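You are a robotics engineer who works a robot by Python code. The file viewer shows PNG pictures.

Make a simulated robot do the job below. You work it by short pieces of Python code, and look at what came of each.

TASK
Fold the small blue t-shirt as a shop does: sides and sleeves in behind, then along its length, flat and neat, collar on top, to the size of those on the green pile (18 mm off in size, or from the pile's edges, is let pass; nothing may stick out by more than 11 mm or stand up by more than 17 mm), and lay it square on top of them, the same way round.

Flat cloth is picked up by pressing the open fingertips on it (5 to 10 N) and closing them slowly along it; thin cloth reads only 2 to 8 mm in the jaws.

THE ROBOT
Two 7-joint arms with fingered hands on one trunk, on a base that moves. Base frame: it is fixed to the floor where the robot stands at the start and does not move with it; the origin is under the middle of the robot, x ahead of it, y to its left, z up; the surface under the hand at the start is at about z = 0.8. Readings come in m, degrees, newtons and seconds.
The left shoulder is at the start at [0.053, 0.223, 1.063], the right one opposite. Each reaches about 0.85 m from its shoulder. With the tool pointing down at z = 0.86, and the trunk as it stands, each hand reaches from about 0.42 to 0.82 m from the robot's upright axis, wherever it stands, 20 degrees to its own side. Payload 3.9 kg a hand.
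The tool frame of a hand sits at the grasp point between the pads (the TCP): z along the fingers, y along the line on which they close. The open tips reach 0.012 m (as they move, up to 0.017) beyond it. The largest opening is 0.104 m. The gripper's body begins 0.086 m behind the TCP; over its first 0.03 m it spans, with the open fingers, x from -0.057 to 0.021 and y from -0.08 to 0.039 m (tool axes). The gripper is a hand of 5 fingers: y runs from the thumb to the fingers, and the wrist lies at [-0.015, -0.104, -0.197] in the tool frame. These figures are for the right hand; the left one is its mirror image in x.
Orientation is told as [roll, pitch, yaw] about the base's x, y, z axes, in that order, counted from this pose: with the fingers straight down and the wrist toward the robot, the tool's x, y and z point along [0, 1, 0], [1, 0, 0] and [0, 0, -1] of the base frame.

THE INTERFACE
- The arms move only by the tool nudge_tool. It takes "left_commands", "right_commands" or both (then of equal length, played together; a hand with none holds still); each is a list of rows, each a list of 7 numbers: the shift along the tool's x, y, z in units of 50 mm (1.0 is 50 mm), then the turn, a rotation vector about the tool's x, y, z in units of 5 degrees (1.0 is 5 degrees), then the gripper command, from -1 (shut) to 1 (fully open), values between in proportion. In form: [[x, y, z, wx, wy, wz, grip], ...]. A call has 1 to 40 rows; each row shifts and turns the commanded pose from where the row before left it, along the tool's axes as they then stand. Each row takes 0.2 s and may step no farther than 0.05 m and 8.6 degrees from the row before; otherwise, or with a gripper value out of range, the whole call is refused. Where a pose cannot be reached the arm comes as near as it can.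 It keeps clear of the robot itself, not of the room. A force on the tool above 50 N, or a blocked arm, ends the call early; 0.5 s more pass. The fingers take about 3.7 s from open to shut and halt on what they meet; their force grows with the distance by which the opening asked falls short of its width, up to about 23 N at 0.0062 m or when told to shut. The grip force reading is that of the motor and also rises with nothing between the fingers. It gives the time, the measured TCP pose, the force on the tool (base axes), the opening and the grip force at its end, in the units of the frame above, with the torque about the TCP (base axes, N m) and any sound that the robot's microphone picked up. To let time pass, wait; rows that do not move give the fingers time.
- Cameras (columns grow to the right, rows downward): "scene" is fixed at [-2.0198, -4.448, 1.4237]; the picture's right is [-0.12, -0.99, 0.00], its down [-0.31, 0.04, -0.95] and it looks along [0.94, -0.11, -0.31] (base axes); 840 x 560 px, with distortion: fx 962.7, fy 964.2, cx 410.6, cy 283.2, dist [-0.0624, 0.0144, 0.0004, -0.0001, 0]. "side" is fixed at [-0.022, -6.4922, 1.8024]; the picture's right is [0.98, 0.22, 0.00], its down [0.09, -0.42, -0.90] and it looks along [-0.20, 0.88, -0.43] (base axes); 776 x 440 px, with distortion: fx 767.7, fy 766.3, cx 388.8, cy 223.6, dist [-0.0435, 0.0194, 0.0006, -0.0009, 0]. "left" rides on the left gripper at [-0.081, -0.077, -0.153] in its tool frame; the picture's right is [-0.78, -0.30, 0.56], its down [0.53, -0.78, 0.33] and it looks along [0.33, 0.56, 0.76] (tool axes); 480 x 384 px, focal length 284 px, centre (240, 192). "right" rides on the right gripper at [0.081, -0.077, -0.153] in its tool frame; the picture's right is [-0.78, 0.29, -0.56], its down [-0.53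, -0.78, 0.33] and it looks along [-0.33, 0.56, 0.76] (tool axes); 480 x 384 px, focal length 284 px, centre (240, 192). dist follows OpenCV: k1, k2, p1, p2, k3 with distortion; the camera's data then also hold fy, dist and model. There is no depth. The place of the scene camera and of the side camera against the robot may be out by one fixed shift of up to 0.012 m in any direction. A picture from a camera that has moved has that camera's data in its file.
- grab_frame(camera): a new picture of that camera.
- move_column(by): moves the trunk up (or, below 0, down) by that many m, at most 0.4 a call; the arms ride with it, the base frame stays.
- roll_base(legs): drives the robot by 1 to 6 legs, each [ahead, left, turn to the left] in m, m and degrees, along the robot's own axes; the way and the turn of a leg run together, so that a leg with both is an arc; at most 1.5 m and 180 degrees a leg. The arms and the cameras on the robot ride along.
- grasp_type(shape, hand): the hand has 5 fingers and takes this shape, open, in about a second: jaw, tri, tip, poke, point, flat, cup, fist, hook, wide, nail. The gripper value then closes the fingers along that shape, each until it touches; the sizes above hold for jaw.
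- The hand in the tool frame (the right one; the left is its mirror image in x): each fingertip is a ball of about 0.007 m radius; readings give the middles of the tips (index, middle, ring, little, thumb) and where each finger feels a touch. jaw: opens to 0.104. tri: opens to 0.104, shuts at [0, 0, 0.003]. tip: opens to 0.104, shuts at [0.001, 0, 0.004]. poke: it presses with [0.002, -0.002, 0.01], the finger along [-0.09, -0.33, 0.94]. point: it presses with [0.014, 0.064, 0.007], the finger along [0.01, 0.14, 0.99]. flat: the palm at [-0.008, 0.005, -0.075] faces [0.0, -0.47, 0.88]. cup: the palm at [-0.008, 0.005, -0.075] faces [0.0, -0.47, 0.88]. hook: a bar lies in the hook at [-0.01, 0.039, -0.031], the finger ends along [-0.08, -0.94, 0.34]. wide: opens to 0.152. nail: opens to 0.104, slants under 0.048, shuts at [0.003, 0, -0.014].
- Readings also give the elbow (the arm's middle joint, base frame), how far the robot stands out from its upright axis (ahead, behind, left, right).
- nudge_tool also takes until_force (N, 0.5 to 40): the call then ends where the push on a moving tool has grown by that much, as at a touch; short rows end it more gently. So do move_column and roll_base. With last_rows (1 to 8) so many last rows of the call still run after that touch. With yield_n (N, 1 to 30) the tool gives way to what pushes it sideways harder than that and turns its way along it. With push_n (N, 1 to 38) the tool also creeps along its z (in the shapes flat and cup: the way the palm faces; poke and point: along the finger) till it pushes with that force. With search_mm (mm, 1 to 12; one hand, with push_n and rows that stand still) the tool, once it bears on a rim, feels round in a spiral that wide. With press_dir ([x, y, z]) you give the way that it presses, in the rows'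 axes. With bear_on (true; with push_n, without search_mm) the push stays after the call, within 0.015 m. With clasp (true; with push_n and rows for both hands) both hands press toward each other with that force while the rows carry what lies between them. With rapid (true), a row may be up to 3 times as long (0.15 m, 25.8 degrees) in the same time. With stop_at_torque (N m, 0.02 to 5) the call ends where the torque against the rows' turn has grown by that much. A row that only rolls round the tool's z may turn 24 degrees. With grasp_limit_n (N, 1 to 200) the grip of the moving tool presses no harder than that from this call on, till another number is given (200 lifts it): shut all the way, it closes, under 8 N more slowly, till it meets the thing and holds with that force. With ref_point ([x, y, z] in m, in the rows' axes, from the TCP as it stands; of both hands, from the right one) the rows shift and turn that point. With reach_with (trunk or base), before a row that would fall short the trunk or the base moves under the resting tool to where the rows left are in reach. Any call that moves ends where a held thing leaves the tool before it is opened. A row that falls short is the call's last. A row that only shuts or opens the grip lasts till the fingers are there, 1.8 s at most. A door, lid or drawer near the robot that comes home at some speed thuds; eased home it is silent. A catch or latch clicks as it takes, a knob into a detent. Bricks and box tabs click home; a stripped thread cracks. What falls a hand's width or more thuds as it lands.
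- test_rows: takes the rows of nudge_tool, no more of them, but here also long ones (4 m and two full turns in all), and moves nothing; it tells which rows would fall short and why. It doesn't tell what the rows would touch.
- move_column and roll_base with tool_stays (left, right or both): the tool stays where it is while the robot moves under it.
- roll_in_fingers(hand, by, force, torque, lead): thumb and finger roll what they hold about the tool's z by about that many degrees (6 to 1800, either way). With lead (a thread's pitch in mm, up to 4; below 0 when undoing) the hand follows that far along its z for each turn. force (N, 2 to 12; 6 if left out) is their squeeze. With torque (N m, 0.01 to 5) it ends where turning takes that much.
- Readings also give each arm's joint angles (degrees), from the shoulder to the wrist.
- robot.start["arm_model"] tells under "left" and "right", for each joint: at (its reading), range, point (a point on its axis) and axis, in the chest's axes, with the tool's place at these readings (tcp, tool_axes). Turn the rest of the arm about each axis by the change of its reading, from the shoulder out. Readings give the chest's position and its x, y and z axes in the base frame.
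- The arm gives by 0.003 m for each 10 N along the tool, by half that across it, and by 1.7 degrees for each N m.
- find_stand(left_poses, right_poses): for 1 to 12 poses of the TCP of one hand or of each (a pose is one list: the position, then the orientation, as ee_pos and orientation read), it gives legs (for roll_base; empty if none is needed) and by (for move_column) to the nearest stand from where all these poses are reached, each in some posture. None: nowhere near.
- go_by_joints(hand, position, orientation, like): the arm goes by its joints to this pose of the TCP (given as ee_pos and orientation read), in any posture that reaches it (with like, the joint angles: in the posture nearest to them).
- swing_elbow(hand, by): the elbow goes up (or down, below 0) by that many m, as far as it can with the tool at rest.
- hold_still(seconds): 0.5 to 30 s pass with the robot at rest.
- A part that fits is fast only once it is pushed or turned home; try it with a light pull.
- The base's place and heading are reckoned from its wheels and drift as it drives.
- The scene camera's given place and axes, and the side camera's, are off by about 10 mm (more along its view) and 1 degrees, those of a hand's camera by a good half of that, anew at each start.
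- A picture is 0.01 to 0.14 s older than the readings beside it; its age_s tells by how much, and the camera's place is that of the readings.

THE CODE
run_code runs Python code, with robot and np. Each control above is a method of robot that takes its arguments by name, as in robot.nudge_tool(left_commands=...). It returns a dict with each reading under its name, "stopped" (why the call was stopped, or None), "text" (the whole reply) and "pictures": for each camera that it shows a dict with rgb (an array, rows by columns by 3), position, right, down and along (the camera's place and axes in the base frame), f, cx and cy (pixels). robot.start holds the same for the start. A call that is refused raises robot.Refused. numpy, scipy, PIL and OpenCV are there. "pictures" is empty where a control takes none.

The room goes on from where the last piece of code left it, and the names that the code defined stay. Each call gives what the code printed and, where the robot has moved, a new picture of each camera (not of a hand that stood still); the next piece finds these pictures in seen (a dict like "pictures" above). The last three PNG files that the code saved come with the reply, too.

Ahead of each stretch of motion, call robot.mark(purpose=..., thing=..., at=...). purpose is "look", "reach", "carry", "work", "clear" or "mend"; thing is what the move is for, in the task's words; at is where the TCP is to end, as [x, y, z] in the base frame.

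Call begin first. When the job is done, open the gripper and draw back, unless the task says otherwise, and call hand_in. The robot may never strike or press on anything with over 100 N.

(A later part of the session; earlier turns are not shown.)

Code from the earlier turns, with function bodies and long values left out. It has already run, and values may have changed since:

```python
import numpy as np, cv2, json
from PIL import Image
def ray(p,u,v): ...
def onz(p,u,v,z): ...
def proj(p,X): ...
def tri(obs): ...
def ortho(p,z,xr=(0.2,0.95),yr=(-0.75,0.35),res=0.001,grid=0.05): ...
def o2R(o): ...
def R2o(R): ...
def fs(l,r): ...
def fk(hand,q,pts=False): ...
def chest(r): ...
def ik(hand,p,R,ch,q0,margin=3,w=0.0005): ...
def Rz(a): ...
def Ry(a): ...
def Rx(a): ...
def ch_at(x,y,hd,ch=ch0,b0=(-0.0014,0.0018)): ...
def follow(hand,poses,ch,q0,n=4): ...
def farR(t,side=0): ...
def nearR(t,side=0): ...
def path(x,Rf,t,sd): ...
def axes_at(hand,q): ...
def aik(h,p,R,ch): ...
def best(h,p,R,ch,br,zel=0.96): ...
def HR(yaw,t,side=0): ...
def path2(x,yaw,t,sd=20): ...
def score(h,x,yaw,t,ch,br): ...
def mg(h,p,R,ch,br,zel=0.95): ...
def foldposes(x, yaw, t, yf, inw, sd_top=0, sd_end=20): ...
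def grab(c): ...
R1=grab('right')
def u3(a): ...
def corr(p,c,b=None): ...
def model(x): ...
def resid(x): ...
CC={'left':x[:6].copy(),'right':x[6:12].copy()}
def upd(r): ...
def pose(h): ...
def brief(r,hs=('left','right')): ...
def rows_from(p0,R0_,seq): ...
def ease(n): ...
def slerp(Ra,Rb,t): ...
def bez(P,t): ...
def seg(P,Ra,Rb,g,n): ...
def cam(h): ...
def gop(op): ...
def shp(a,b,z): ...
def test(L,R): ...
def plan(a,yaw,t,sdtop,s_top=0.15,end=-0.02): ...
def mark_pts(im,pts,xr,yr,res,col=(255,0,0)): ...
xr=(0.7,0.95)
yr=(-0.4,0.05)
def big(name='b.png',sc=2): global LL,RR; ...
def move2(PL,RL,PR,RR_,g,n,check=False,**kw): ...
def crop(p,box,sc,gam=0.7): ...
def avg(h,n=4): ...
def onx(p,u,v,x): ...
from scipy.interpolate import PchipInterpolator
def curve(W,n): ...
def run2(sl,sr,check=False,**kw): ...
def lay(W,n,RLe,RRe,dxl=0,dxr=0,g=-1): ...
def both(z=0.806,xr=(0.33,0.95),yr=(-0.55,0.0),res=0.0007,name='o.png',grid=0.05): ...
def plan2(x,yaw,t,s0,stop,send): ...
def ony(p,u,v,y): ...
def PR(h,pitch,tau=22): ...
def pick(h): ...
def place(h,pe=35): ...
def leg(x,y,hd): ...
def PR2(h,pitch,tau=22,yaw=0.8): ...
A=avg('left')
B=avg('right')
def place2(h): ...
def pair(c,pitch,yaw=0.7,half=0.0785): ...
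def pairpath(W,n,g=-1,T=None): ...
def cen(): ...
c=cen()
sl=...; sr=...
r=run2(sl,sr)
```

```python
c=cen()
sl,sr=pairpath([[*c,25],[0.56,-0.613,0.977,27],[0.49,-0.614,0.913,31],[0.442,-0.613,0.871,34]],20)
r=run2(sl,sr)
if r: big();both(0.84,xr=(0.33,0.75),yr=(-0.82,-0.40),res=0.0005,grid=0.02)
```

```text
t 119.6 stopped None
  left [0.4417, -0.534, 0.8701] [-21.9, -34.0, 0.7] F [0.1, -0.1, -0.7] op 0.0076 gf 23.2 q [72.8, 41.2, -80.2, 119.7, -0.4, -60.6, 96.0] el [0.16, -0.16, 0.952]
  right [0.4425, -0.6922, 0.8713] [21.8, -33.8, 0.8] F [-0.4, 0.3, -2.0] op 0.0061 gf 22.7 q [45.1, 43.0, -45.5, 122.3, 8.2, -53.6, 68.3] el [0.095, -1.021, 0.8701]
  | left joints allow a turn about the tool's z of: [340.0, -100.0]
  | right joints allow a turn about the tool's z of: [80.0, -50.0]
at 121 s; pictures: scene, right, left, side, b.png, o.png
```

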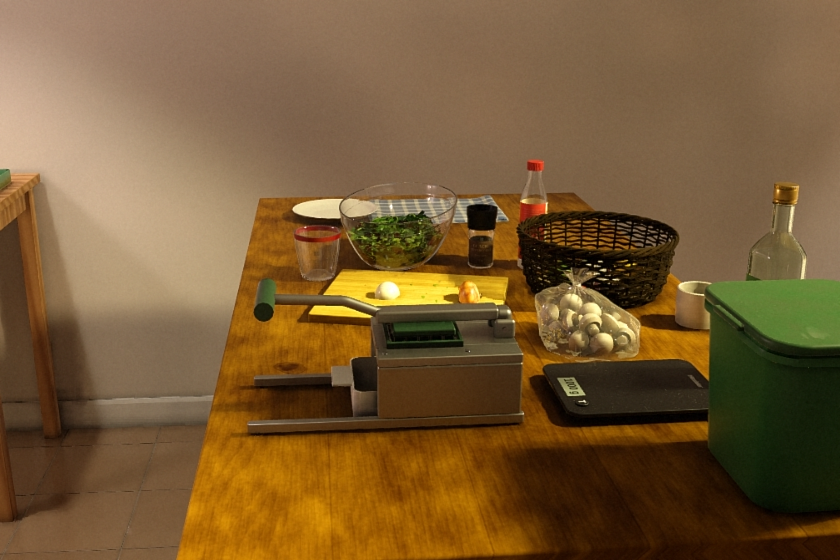

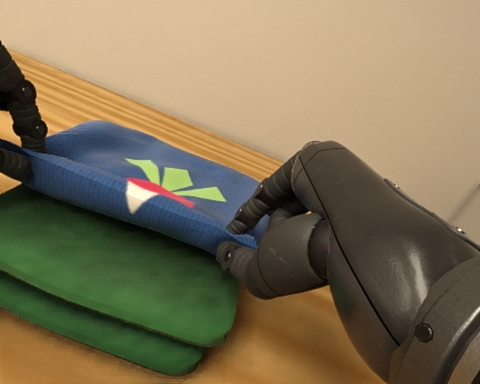

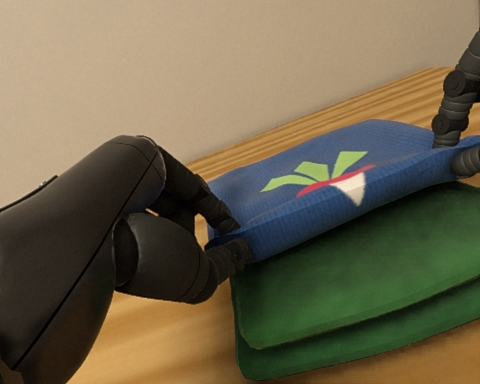

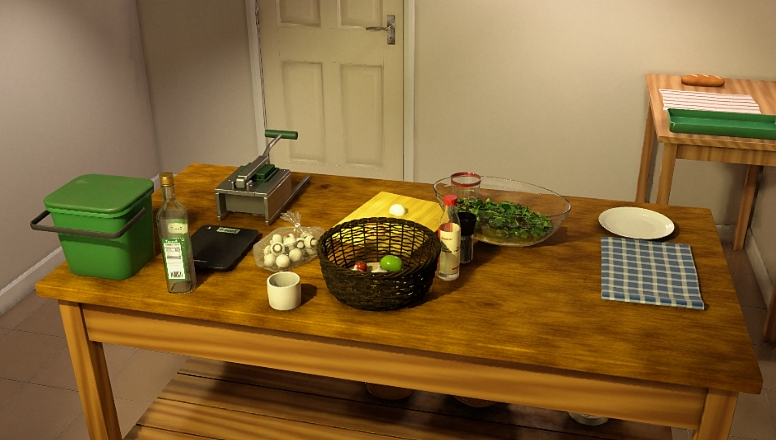

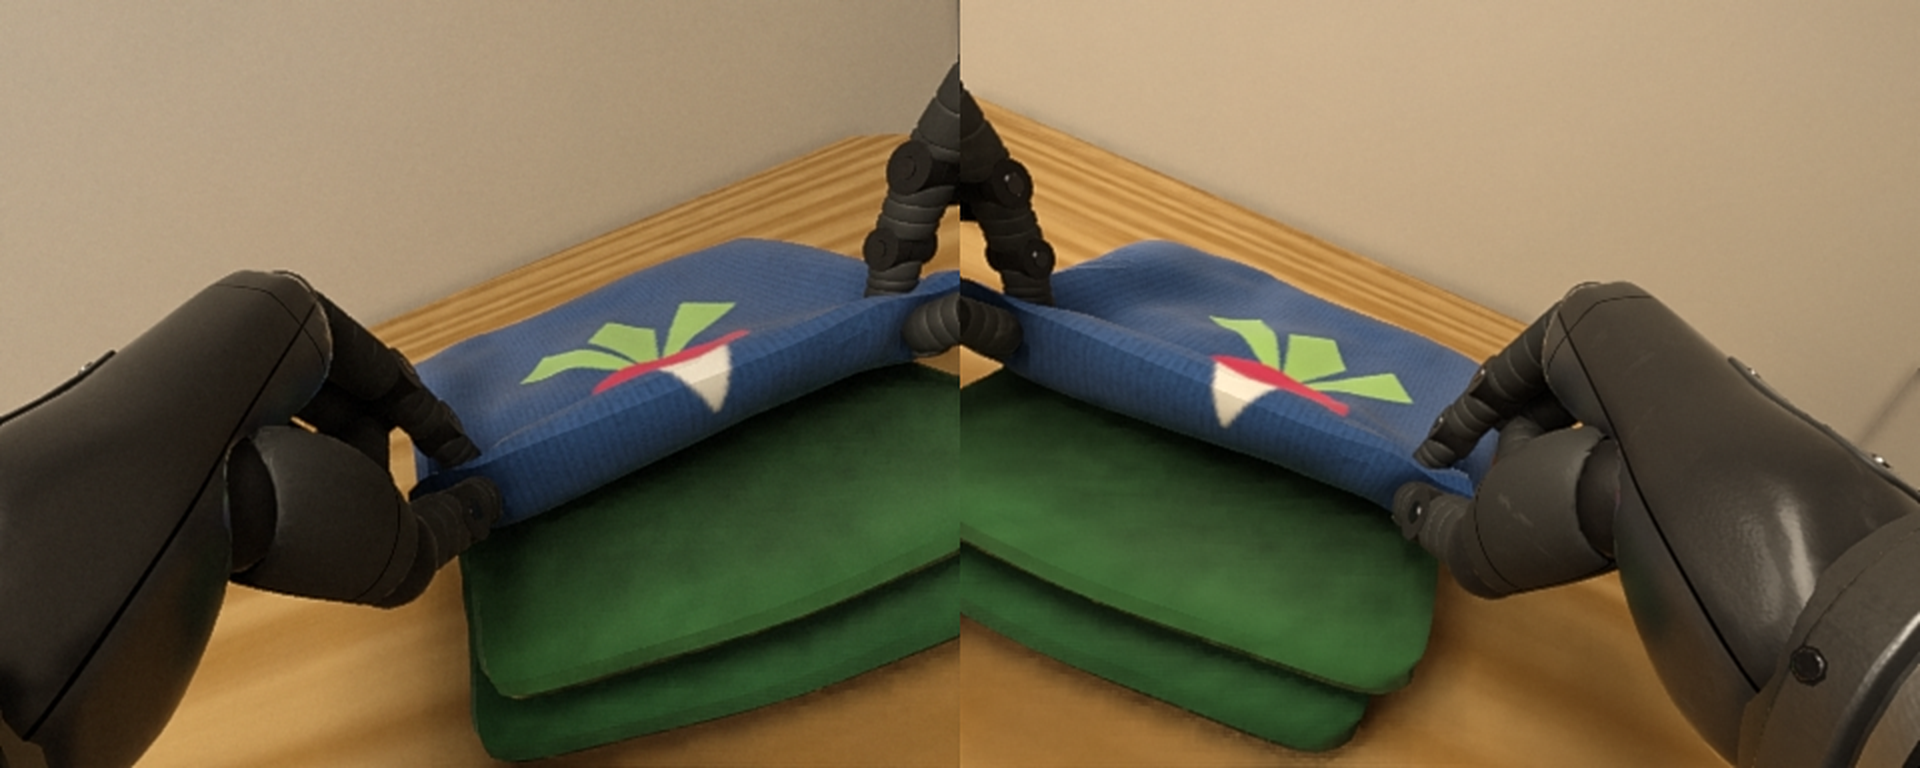

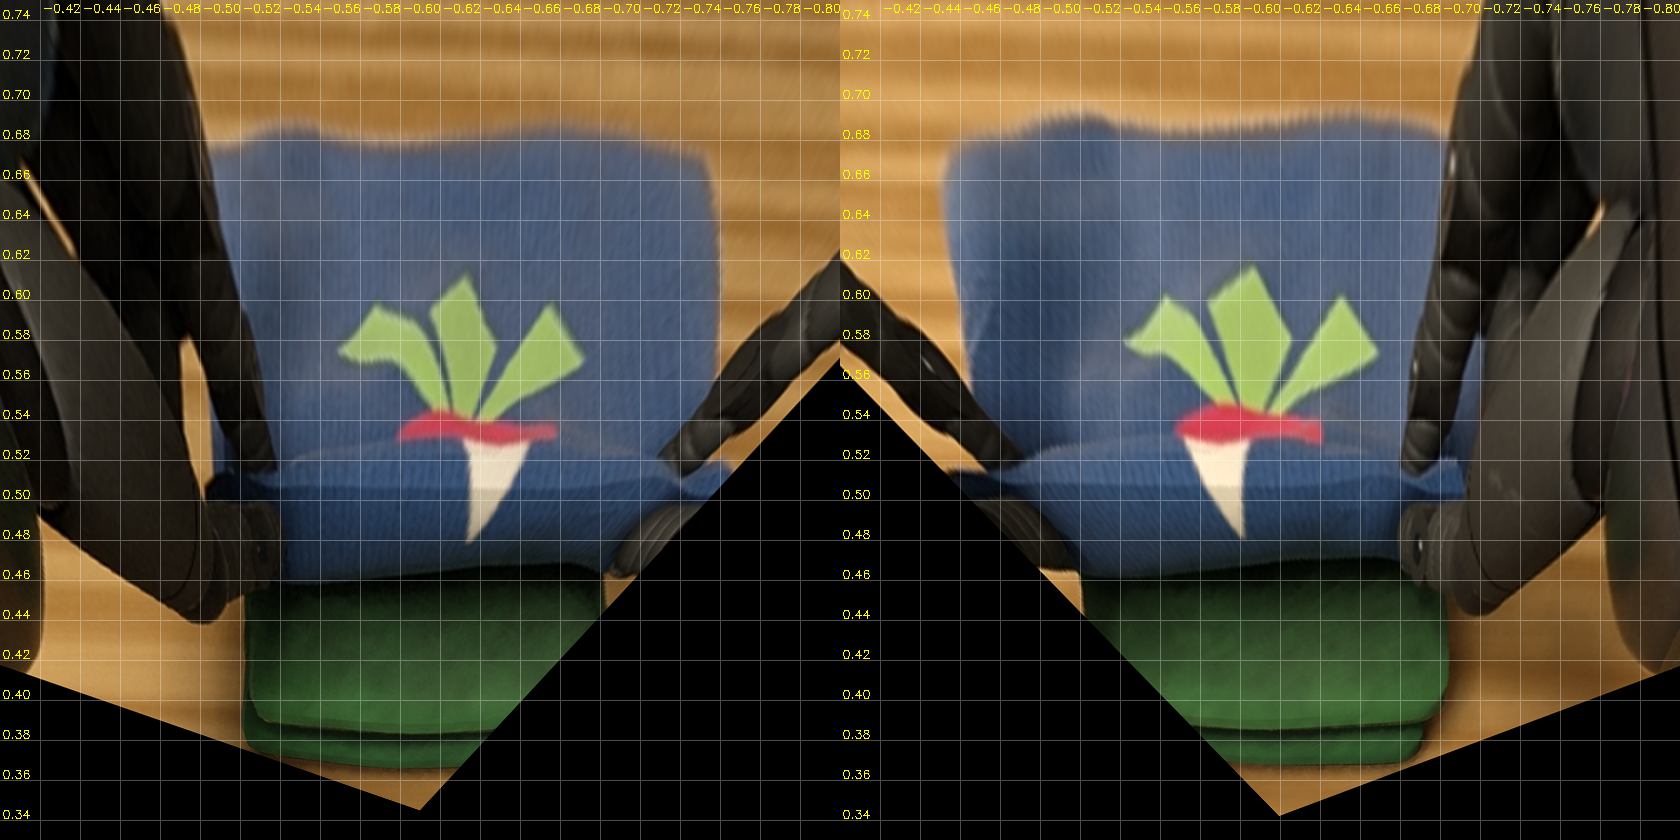

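```python
def u2(a,right=False): return ((a[0]-(960 if right else 0)+.5)/2-.5,(a[1]+.5)/2-.5)
def tri2(a,b):
    X,e=tri([(LL,*u2(a)),(RR,*u2(b,True))]);return X.round(4),round(e[0],4)
for nm,a,b in [('leafL1',(521,383),(1210,318)),('leafL2',(551,356),(1250,320)),('leafM',(607,323),(1335,340)),('leafR1',(681,304),(1396,374)),('leafR2',(736,303),(1412,403)),('tip',(716,411),(1226,428))]:
    print(nm,tri2(a,b))
Image.fromarray(np.hstack([ortho(LL,z,(0.35,0.48),(-0.74,-0.48),0.0005,0.02) for z in (0.824,)]+[ortho(RR,z,(0.35,0.48),(-0.74,-0.48),0.0005,0.02) for z in (0.824,)]+[ortho(corr(R1,CC['right']),0.824,(0.35,0.48),(-0.74,-0.48),0.0005,0.02)])).save('o.png')
```

```text
leafL1 (array([ 0.5229, -0.5673,  0.8636]), np.float64(0.0009))
leafL2 (array([ 0.5265, -0.5845,  0.8689]), np.float64(0.0008))
leafM (array([ 0.5557, -0.6197,  0.8632]), np.float64(0.0015))
leafR1 (array([ 0.5506, -0.6563,  0.8604]), np.float64(0.0017))
leafR2 (array([ 0.5228, -0.6702,  0.8619]), np.float64(0.0012))
tip (array([ 0.4386, -0.6179,  0.8675]), np.float64(0.0009))
at 121 s; pictures: o.png
```

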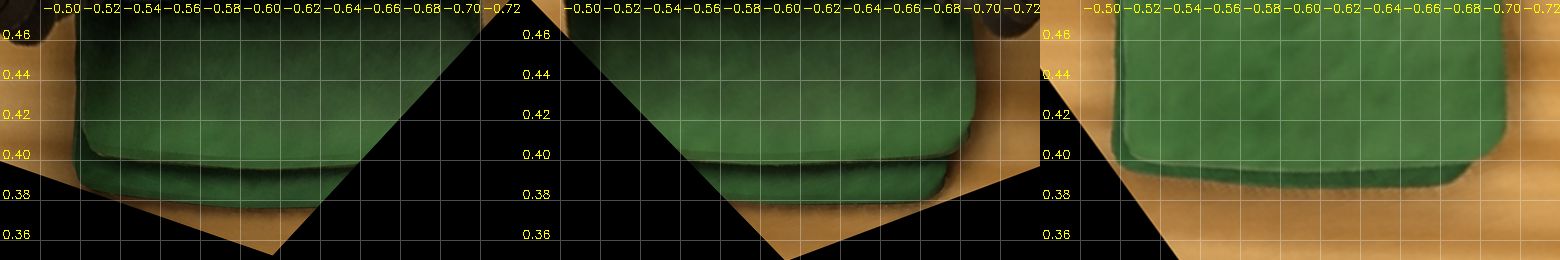

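```python
c=cen()
sl,sr=pairpath([[*c,34],[0.422,-0.6135,0.860,36],[0.406,-0.6135,0.853,38]],10)
r=run2(sl,sr)
if r: big();both(0.85,xr=(0.33,0.75),yr=(-0.82,-0.40),res=0.0005,grid=0.02)
```

```text
t 125.6 stopped None
  left [0.4047, -0.5349, 0.8549] [-22.3, -38.2, 0.8] F [1.8, -0.5, 2.2] op 0.0074 gf 22.7 q [66.5, 42.7, -82.3, 125.5, -13.3, -63.9, 99.9] el [0.142, -0.154, 0.931]
  right [0.4077, -0.6928, 0.8548] [22.0, -38.1, 0.6] F [0.9, 1.0, 1.7] op 0.0063 gf 22.7 q [34.7, 44.2, -43.7, 127.7, -4.3, -50.6, 72.2] el [0.056, -1.027, 0.85]
  | right_touch: [-, -, -, -, [-0.0051, -0.008, 0.0092]]
  | left joints allow a turn about the tool's z of: [330.0, -70.0]
  | right joints allow a turn about the tool's z of: [90.0, -320.0]
at 126 s; pictures: scene, right, left, side, b.png, o.png
```

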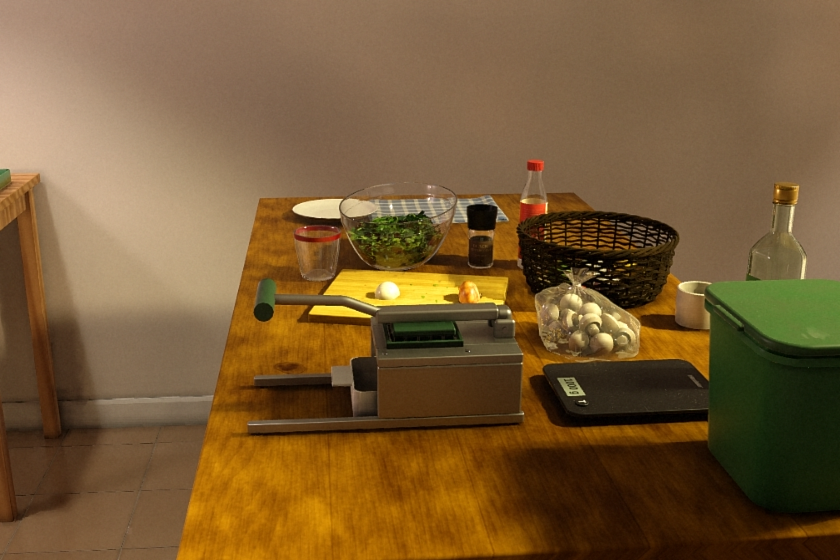

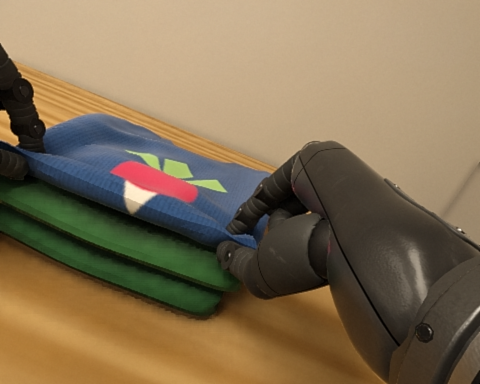

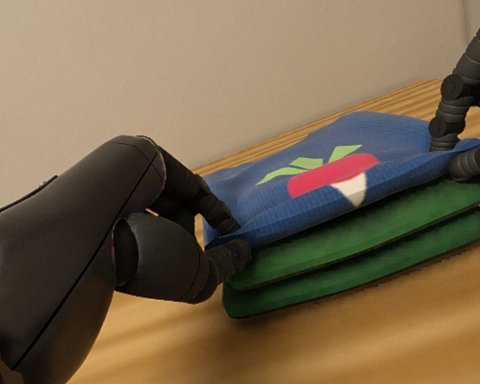

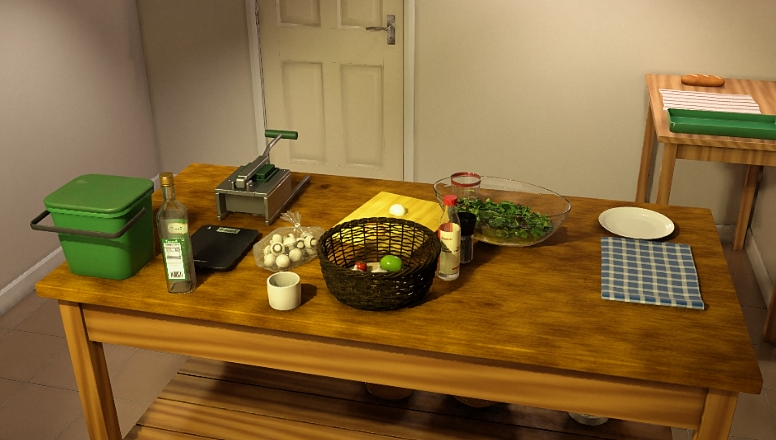

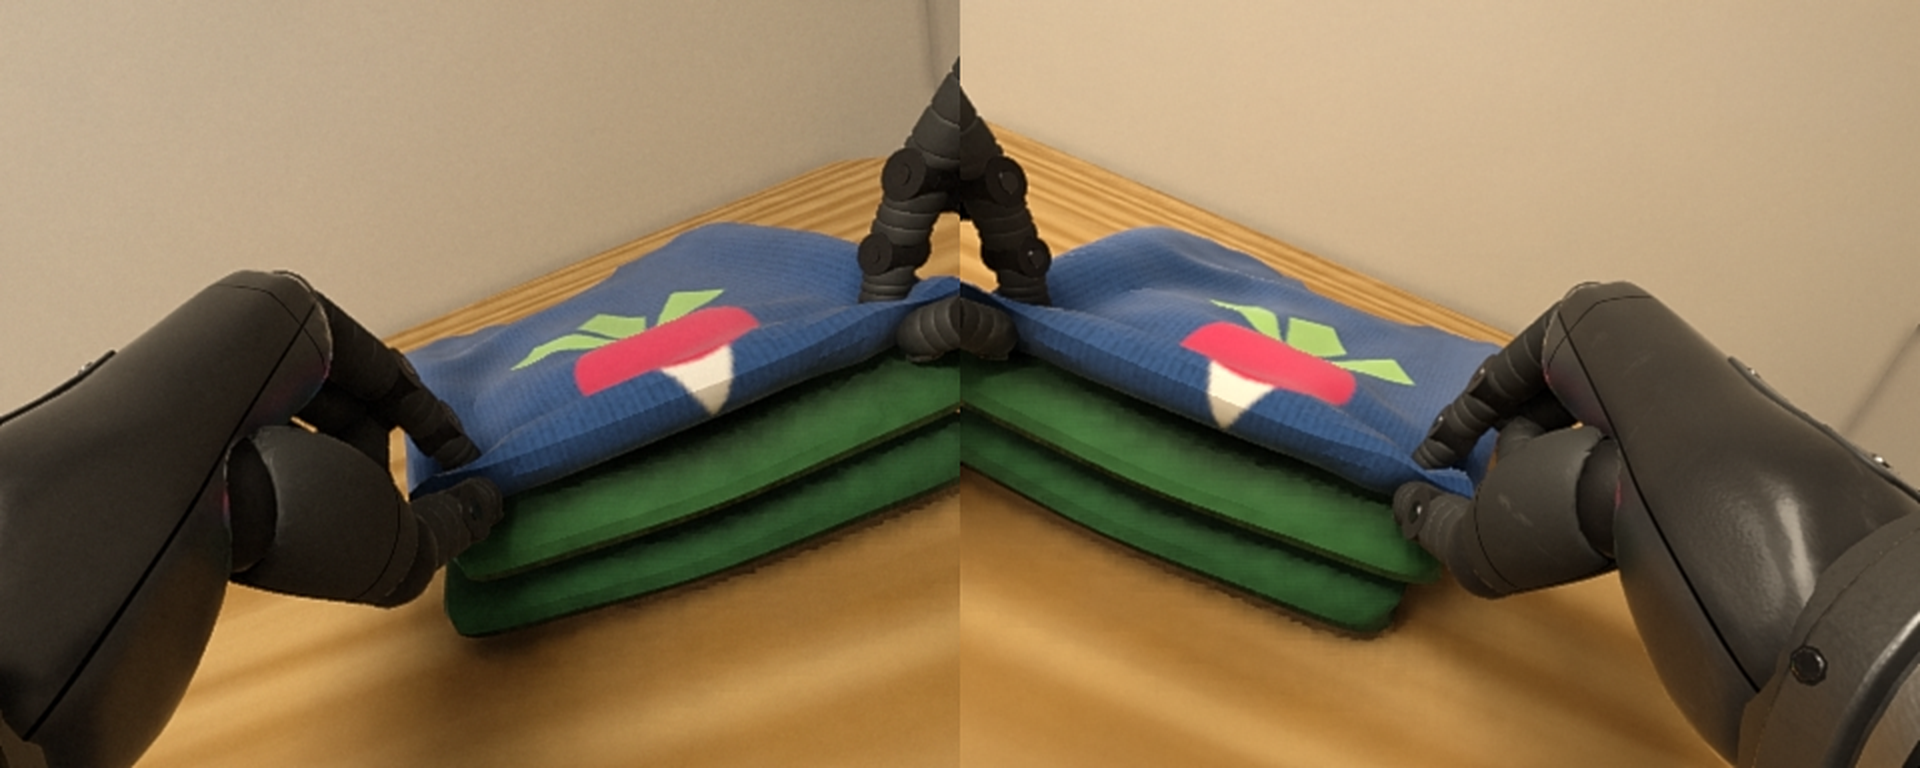

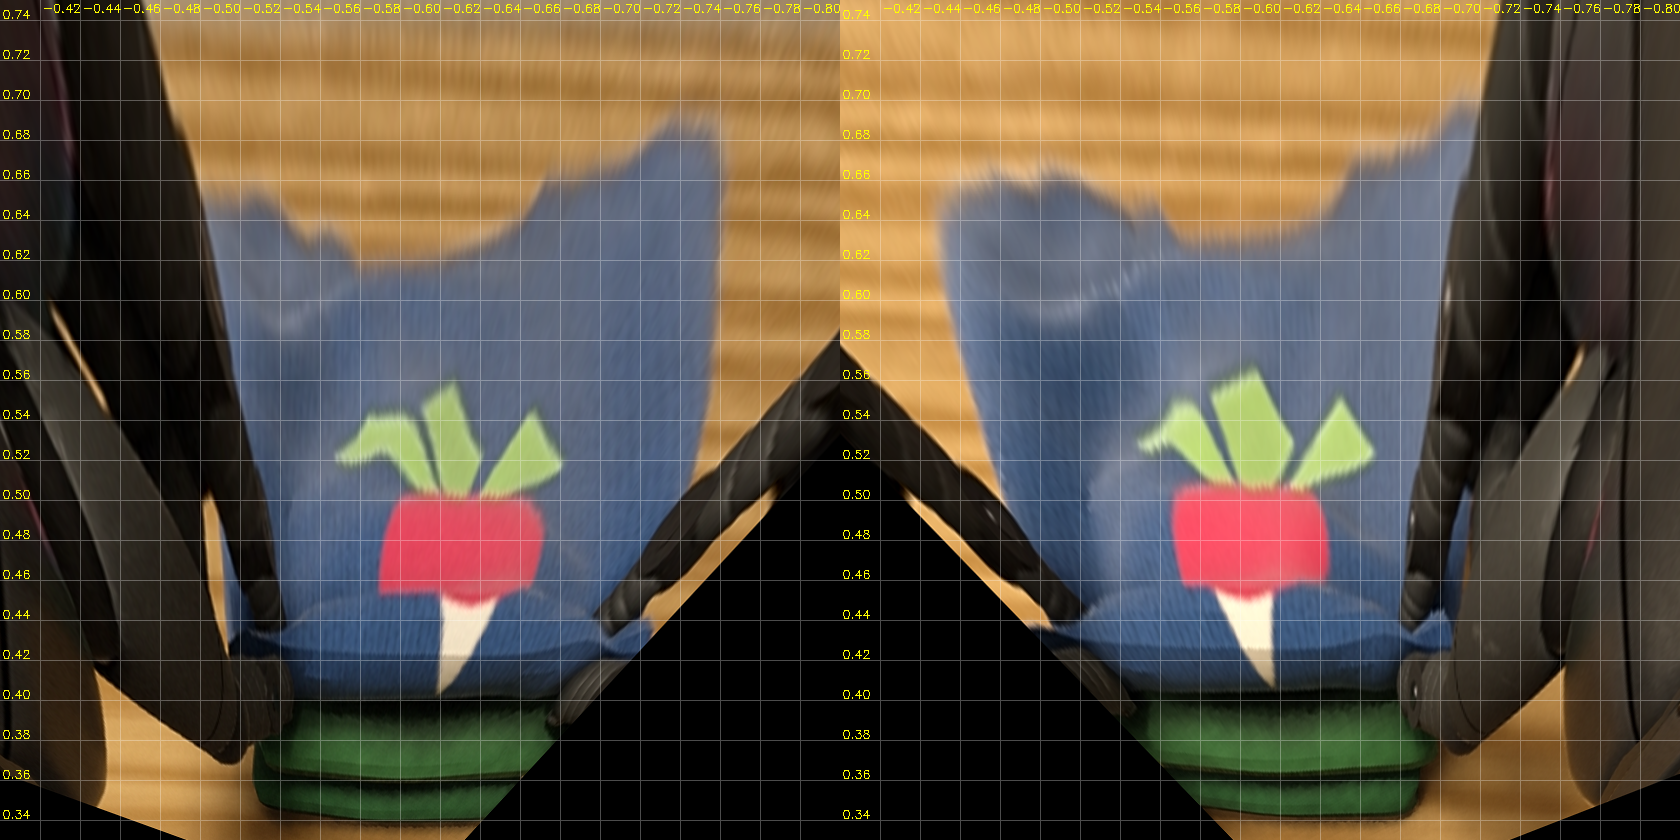

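```python
p,R=pose('right');print('touch',(p+R@[-0.0051,-0.008,0.0092]).round(4))
for nm,a,b in [('leafL1',(510,370),(1210,301)),('leafM',(600,315),(1334,328)),('leafR1',(673,292),(1394,360)),('leafR2',(724,290),(1415,385)),('tip',(714,415),(1226,430)),('peakR',(619,267),(1434,326)),('peakL',(500,325),(1274,270))]:
    print(nm,tri2(a,b))
A=avg('left');B=avg('right')
Image.fromarray(np.vstack([crop(A,(180,90,480,280),4,0.7),crop(B,(0,90,300,280),4,0.7)])).save('c.png')
```

```text
touch [ 0.4079 -0.6941  0.8416]
leafL1 (array([ 0.4886, -0.5658,  0.8614]), np.float64(0.001))
leafM (array([ 0.518 , -0.6185,  0.8623]), np.float64(0.0016))
leafR1 (array([ 0.5102, -0.6539,  0.8614]), np.float64(0.001))
leafR2 (array([ 0.4896, -0.6689,  0.8599]), np.float64(0.0013))
tip (array([ 0.4037, -0.6186,  0.8503]), np.float64(0.001))
peakR (array([ 0.621 , -0.6625,  0.8596]), np.float64(0.002))
peakL (array([ 0.5456, -0.571 ,  0.8711]), np.float64(0.0029))
at 126 s; pictures: c.png
```

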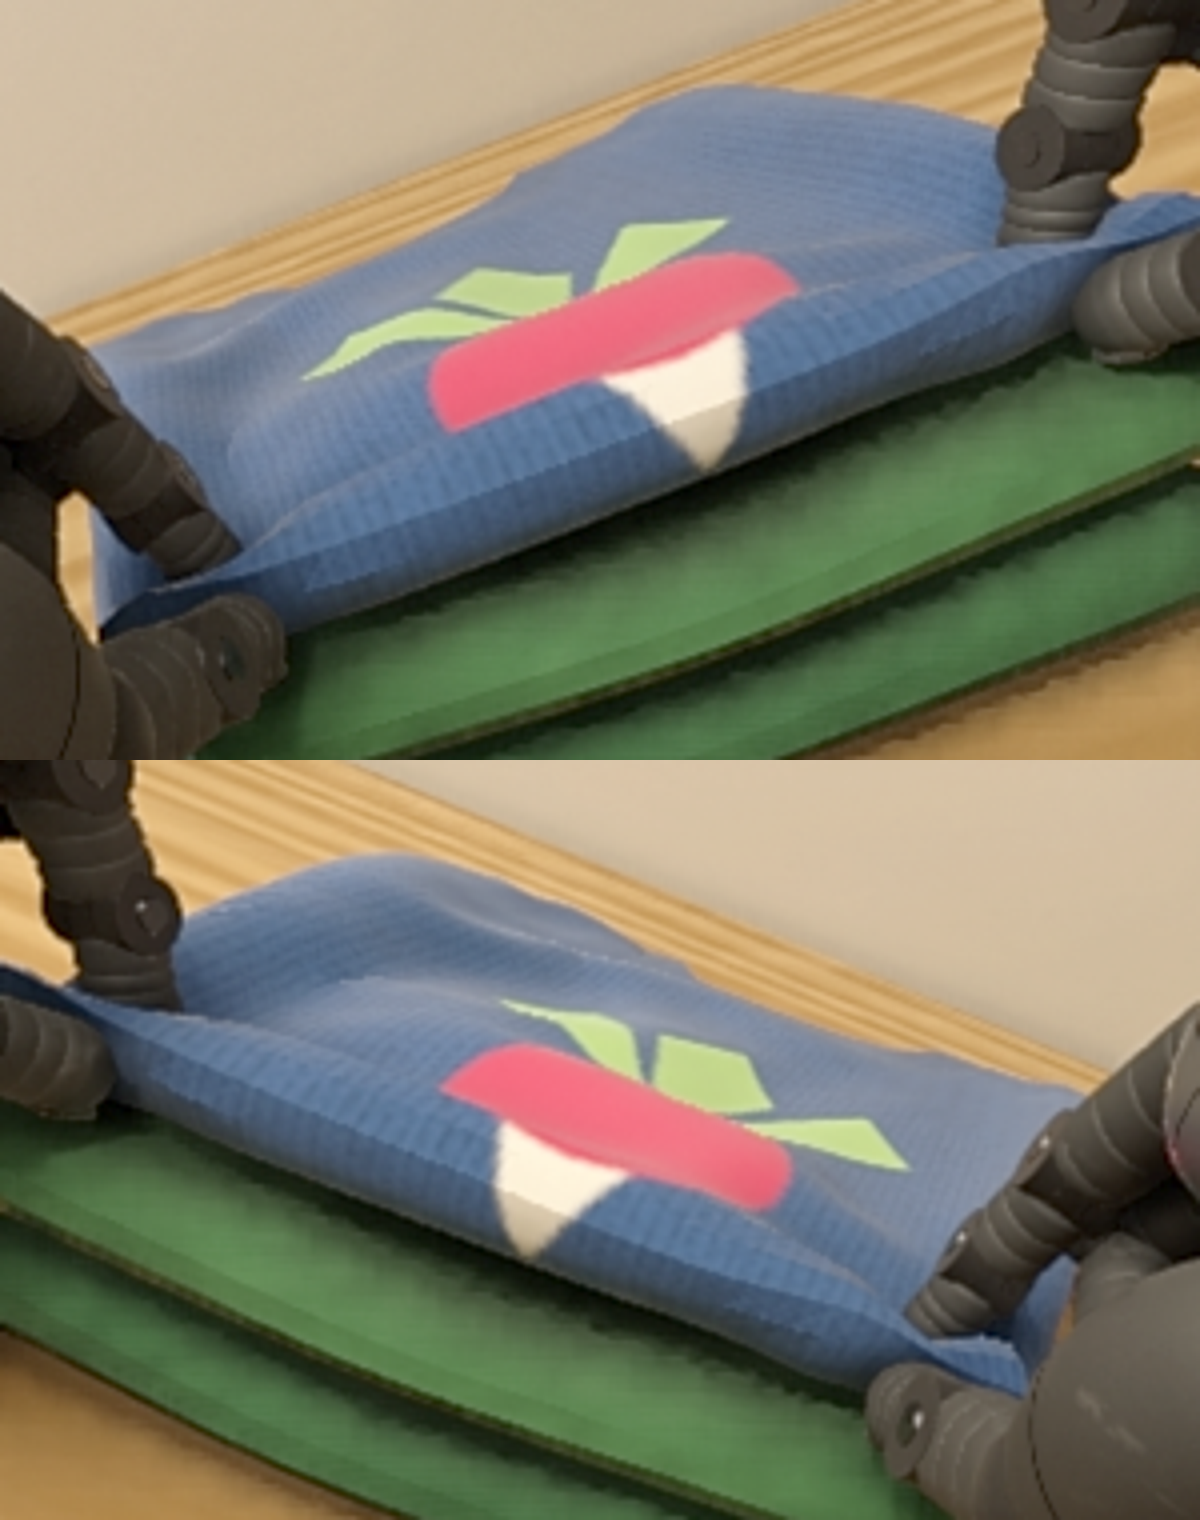

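```python
pl,Rl=pose('left');pr,Rr=pose('right')
g=gop(0.03)
T=[0.15,0.4,0.7,0.9,1,1]
d=np.array([-0.008,0,0.007])
eL=np.array([0.47,-0.48,1.04]);eR=np.array([0.47,-0.745,1.04])
robot.mark(purpose="clear",thing="folded blue t-shirt",at=eL.tolist())
sl=[(pl+d*t,Rl,g) for t in T]+seg([pl+d,pl+d+[-0.025,0.005,0.03],pl+d+[0,0.03,0.13],eL],Rl,PR('left',0,25),g,15)
sr=[(pr+d*t,Rr,g) for t in T]+seg([pr+d,pr+d+[-0.025,-0.005,0.03],pr+d+[0,-0.03,0.13],eR],Rr,PR('right',0,25),g,15)
r=run2(sl,sr)
if r: big();both(0.855,xr=(0.33,0.72),yr=(-0.80,-0.42),res=0.00045,grid=0.02)
```

```text
t 131.2 stopped None
  left [0.4711, -0.4804, 1.0375] [-24.8, 0.0, -0.1] F [0.9, -0.7, -1.1] op 0.0302 gf 0.0 q [101.3, 38.7, -66.3, 93.4, 75.5, -75.3, 61.8] el [0.192, -0.17, 1.083]
  right [0.4698, -0.7443, 1.0376] [25.0, 0.0, 0.4] F [-0.3, -0.9, -1.6] op 0.0325 gf 0.0 q [83.7, 37.2, -37.8, 94.8, 65.6, -90.8, 51.0] el [0.199, -0.995, 1.009]
  | left joints allow a turn about the tool's z of: [120.0, -110.0]
  | right joints allow a turn about the tool's z of: [120.0, -120.0]
at 131 s; pictures: scene, right, left, side, b.png, o.png
```

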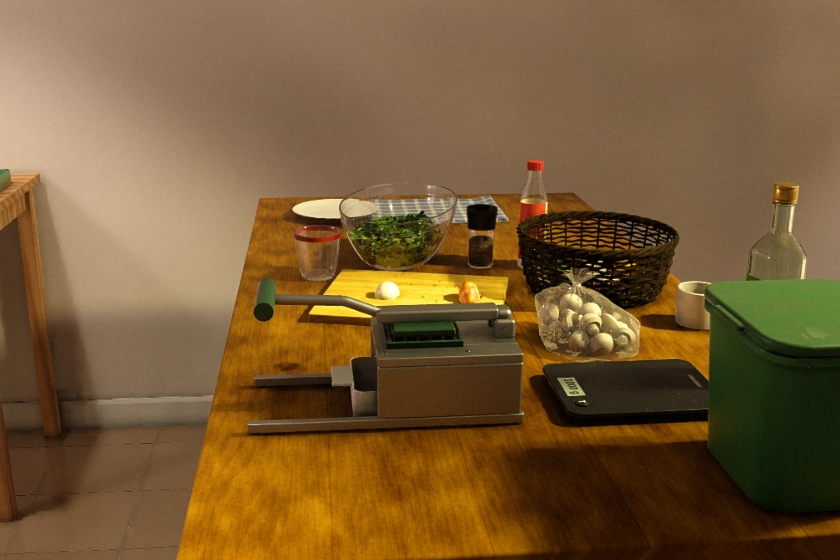

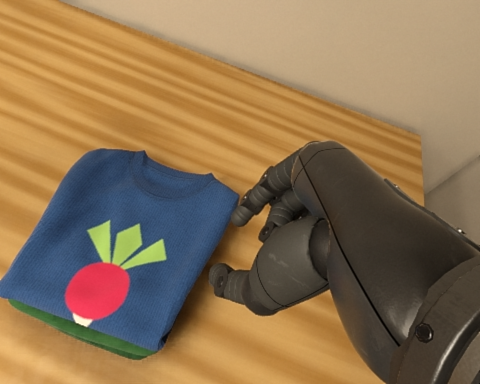

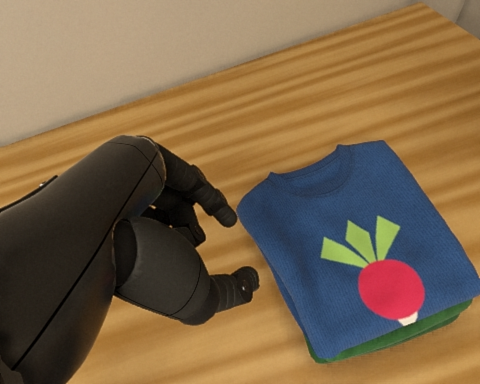

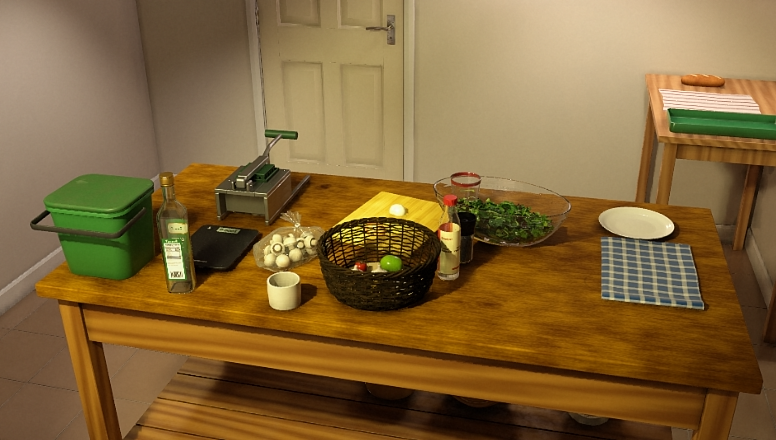

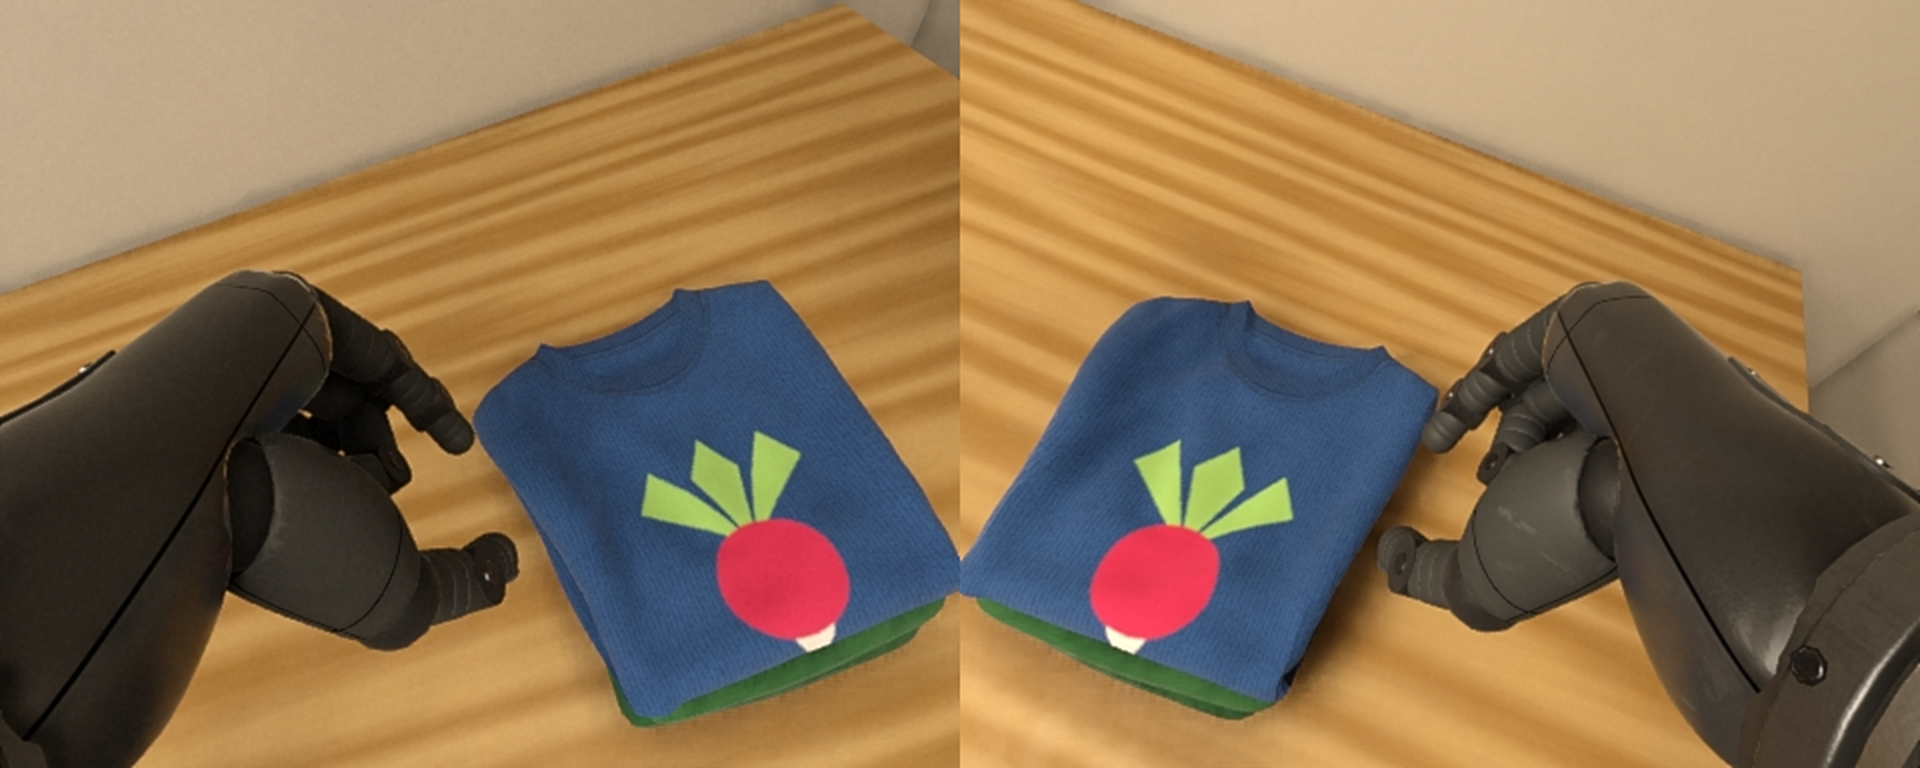

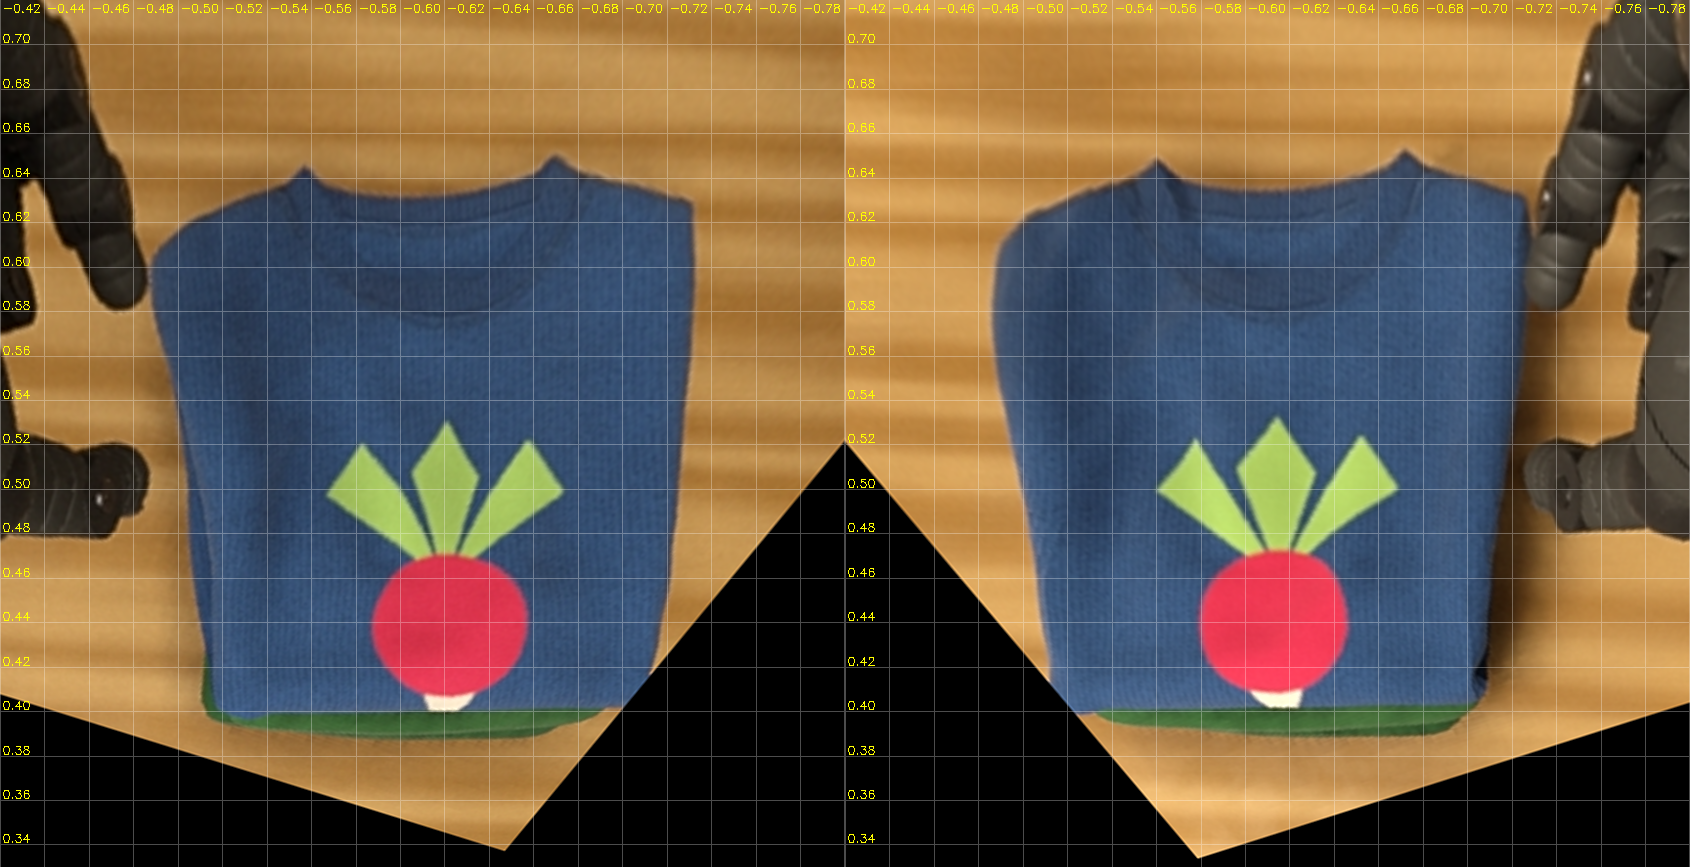

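```python
from scipy import ndimage as ndi
import matplotlib
matplotlib.use('Agg')
import matplotlib.pyplot as plt
def avgf(h,n=6):
    ps=[cam(h) for i in range(n)];q=dict(ps[0]);q['rgb']=np.mean([p['rgb'].astype('f4') for p in ps],0).astype('f4');return q
def sweep(A,B,xr,yr,zs,res=0.001,win=7,dx=0.0):
    def feat(p,z,sh=0):
        im=ortho(p,z,(xr[0]+sh,xr[1]+sh),yr,res,0).astype('f4');g=np.log(im.sum(2)+10)
        return ndi.gaussian_filter(g,0.8)-ndi.gaussian_filter(g,4)
    C=[]
    for z in zs:
        a=feat(A,z);b=feat(B,z,dx);n=min(len(a),len(b));a=a[:n];b=b[:n]
        f=lambda v:ndi.gaussian_filter(v,win)
        s_=np.sqrt(ndi.gaussian_filter(a*a,3)+1e-5);t_=np.sqrt(ndi.gaussian_filter(b*b,3)+1e-5)
        C.append(f(a*b/s_/t_))
    C=np.array(C);return np.array(zs)[C.argmax(0)],C.max(0)
A=avgf('left');B=avgf('right');E0=(A,B)
xr=(0.37,0.68);yr=(-0.76,-0.46)
best_=None
for dx in (0,0.001,0.002,0.003,0.004):
    Z,Cn=sweep(A,B,xr,yr,np.arange(0.835,0.885,0.001),dx=dx);sc=Cn[60:240,70:230].mean();print(dx,sc)
    if best_ is None or sc>best_[0]: best_=(sc,Z,Cn)
_,Z,Cn=best_
fig,ax=plt.subplots(1,2,figsize=(15,7))
m=ax[0].imshow(np.where(Cn>0.25,Z,np.nan),extent=[yr[1],yr[0],xr[0],xr[1]],cmap='turbo');plt.colorbar(m)
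ax[1].imshow(Cn,extent=[yr[1],yr[0],xr[0],xr[1]]);plt.savefig('h.png',dpi=90);plt.close()
A8=dict(A,rgb=A['rgb'].astype('u1'));B8=dict(B,rgb=B['rgb'].astype('u1'))
Image.fromarray(np.hstack([crop(A8,(220,125,480,375),3,0.6),crop(B8,(0,125,260,375),3,0.6)])).save('c.png')
```

```text
Traceback (most recent call last):
  File "code55", line 3, in <module>
    import matplotlib
ModuleNotFoundError: No module named 'matplotlib'
at 131 s; pictures: none, as the robot has not moved
```

```python
from scipy import ndimage as ndi
def avgf(h,n=6):
    ps=[cam(h) for i in range(n)];q=dict(ps[0]);q['rgb']=np.mean([p['rgb'].astype('f4') for p in ps],0).astype('f4');return q
def sweep(A,B,xr,yr,zs,res=0.001,win=7,dx=0.0):
    def feat(p,z,sh=0):
        im=ortho(p,z,(xr[0]+sh,xr[1]+sh),yr,res,0).astype('f4');g=np.log(np.maximum(im.sum(2),0)+10)
        return ndi.gaussian_filter(g,0.8)-ndi.gaussian_filter(g,4)
    C=[];n=int(round((xr[1]-xr[0])/res))
    for z in zs:
        a=feat(A,z)[:n];b=feat(B,z,dx)[:n]
        s_=np.sqrt(ndi.gaussian_filter(a*a,3)+1e-5);t_=np.sqrt(ndi.gaussian_filter(b*b,3)+1e-5)
        C.append(ndi.gaussian_filter(a*b/s_/t_,win))
    C=np.array(C);return np.array(zs)[C.argmax(0)],C.max(0)
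def hmap(Z,Cn,xr,yr,lo,hi,name='h.png',thr=0.25):
    im=cv2.applyColorMap(np.clip((Z-lo)/(hi-lo)*255,0,255).astype('u1'),cv2.COLORMAP_TURBO)[...,::-1].copy();im[Cn<thr]=0
    im=cv2.resize(im,None,fx=3,fy=3,interpolation=cv2.INTER_NEAREST)
    for i in range(10,Z.shape[0],20):
        cv2.putText(im,f'{xr[1]-i*0.001:.2f}',(0,3*i),0,0.4,(255,255,255),1)
        for j in range(20,Z.shape[1],20):
            if Cn[i,j]>thr: cv2.putText(im,f'{(Z[i,j]-0.8)*1000:.0f}',(3*j-8,3*i+4),0,0.45,(0,0,0),1)
    for j in range(20,Z.shape[1],20): cv2.putText(im,f'{yr[1]-j*0.001:.2f}',(3*j-18,12),0,0.4,(255,255,255),1)
    Image.fromarray(im).save(name)
A=avgf('left');B=avgf('right');E0=(A,B)
xr=(0.37,0.68);yr=(-0.76,-0.46)
best_=None
for dx in (0,0.001,0.002,0.003,0.004):
    Z,Cn=sweep(A,B,xr,yr,np.arange(0.835,0.885,0.001),dx=dx);sc=Cn[60:240,70:230].mean();print(dx,sc)
    if best_ is None or sc>best_[0]: best_=(sc,Z,Cn)
_,Z,Cn=best_
hmap(Z,Cn,xr,yr,0.835,0.885)
A8=dict(A,rgb=A['rgb'].astype('u1'));B8=dict(B,rgb=B['rgb'].astype('u1'))
Image.fromarray(np.hstack([crop(A8,(220,125,480,375),3,0.6),crop(B8,(0,125,260,375),3,0.6)])).save('c.png')
```

```text
0 0.35359144
0.001 0.4761493
0.002 0.5597585
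0.003 0.509278
0.004 0.37931013
at 131 s; pictures: h.png, c.png
```

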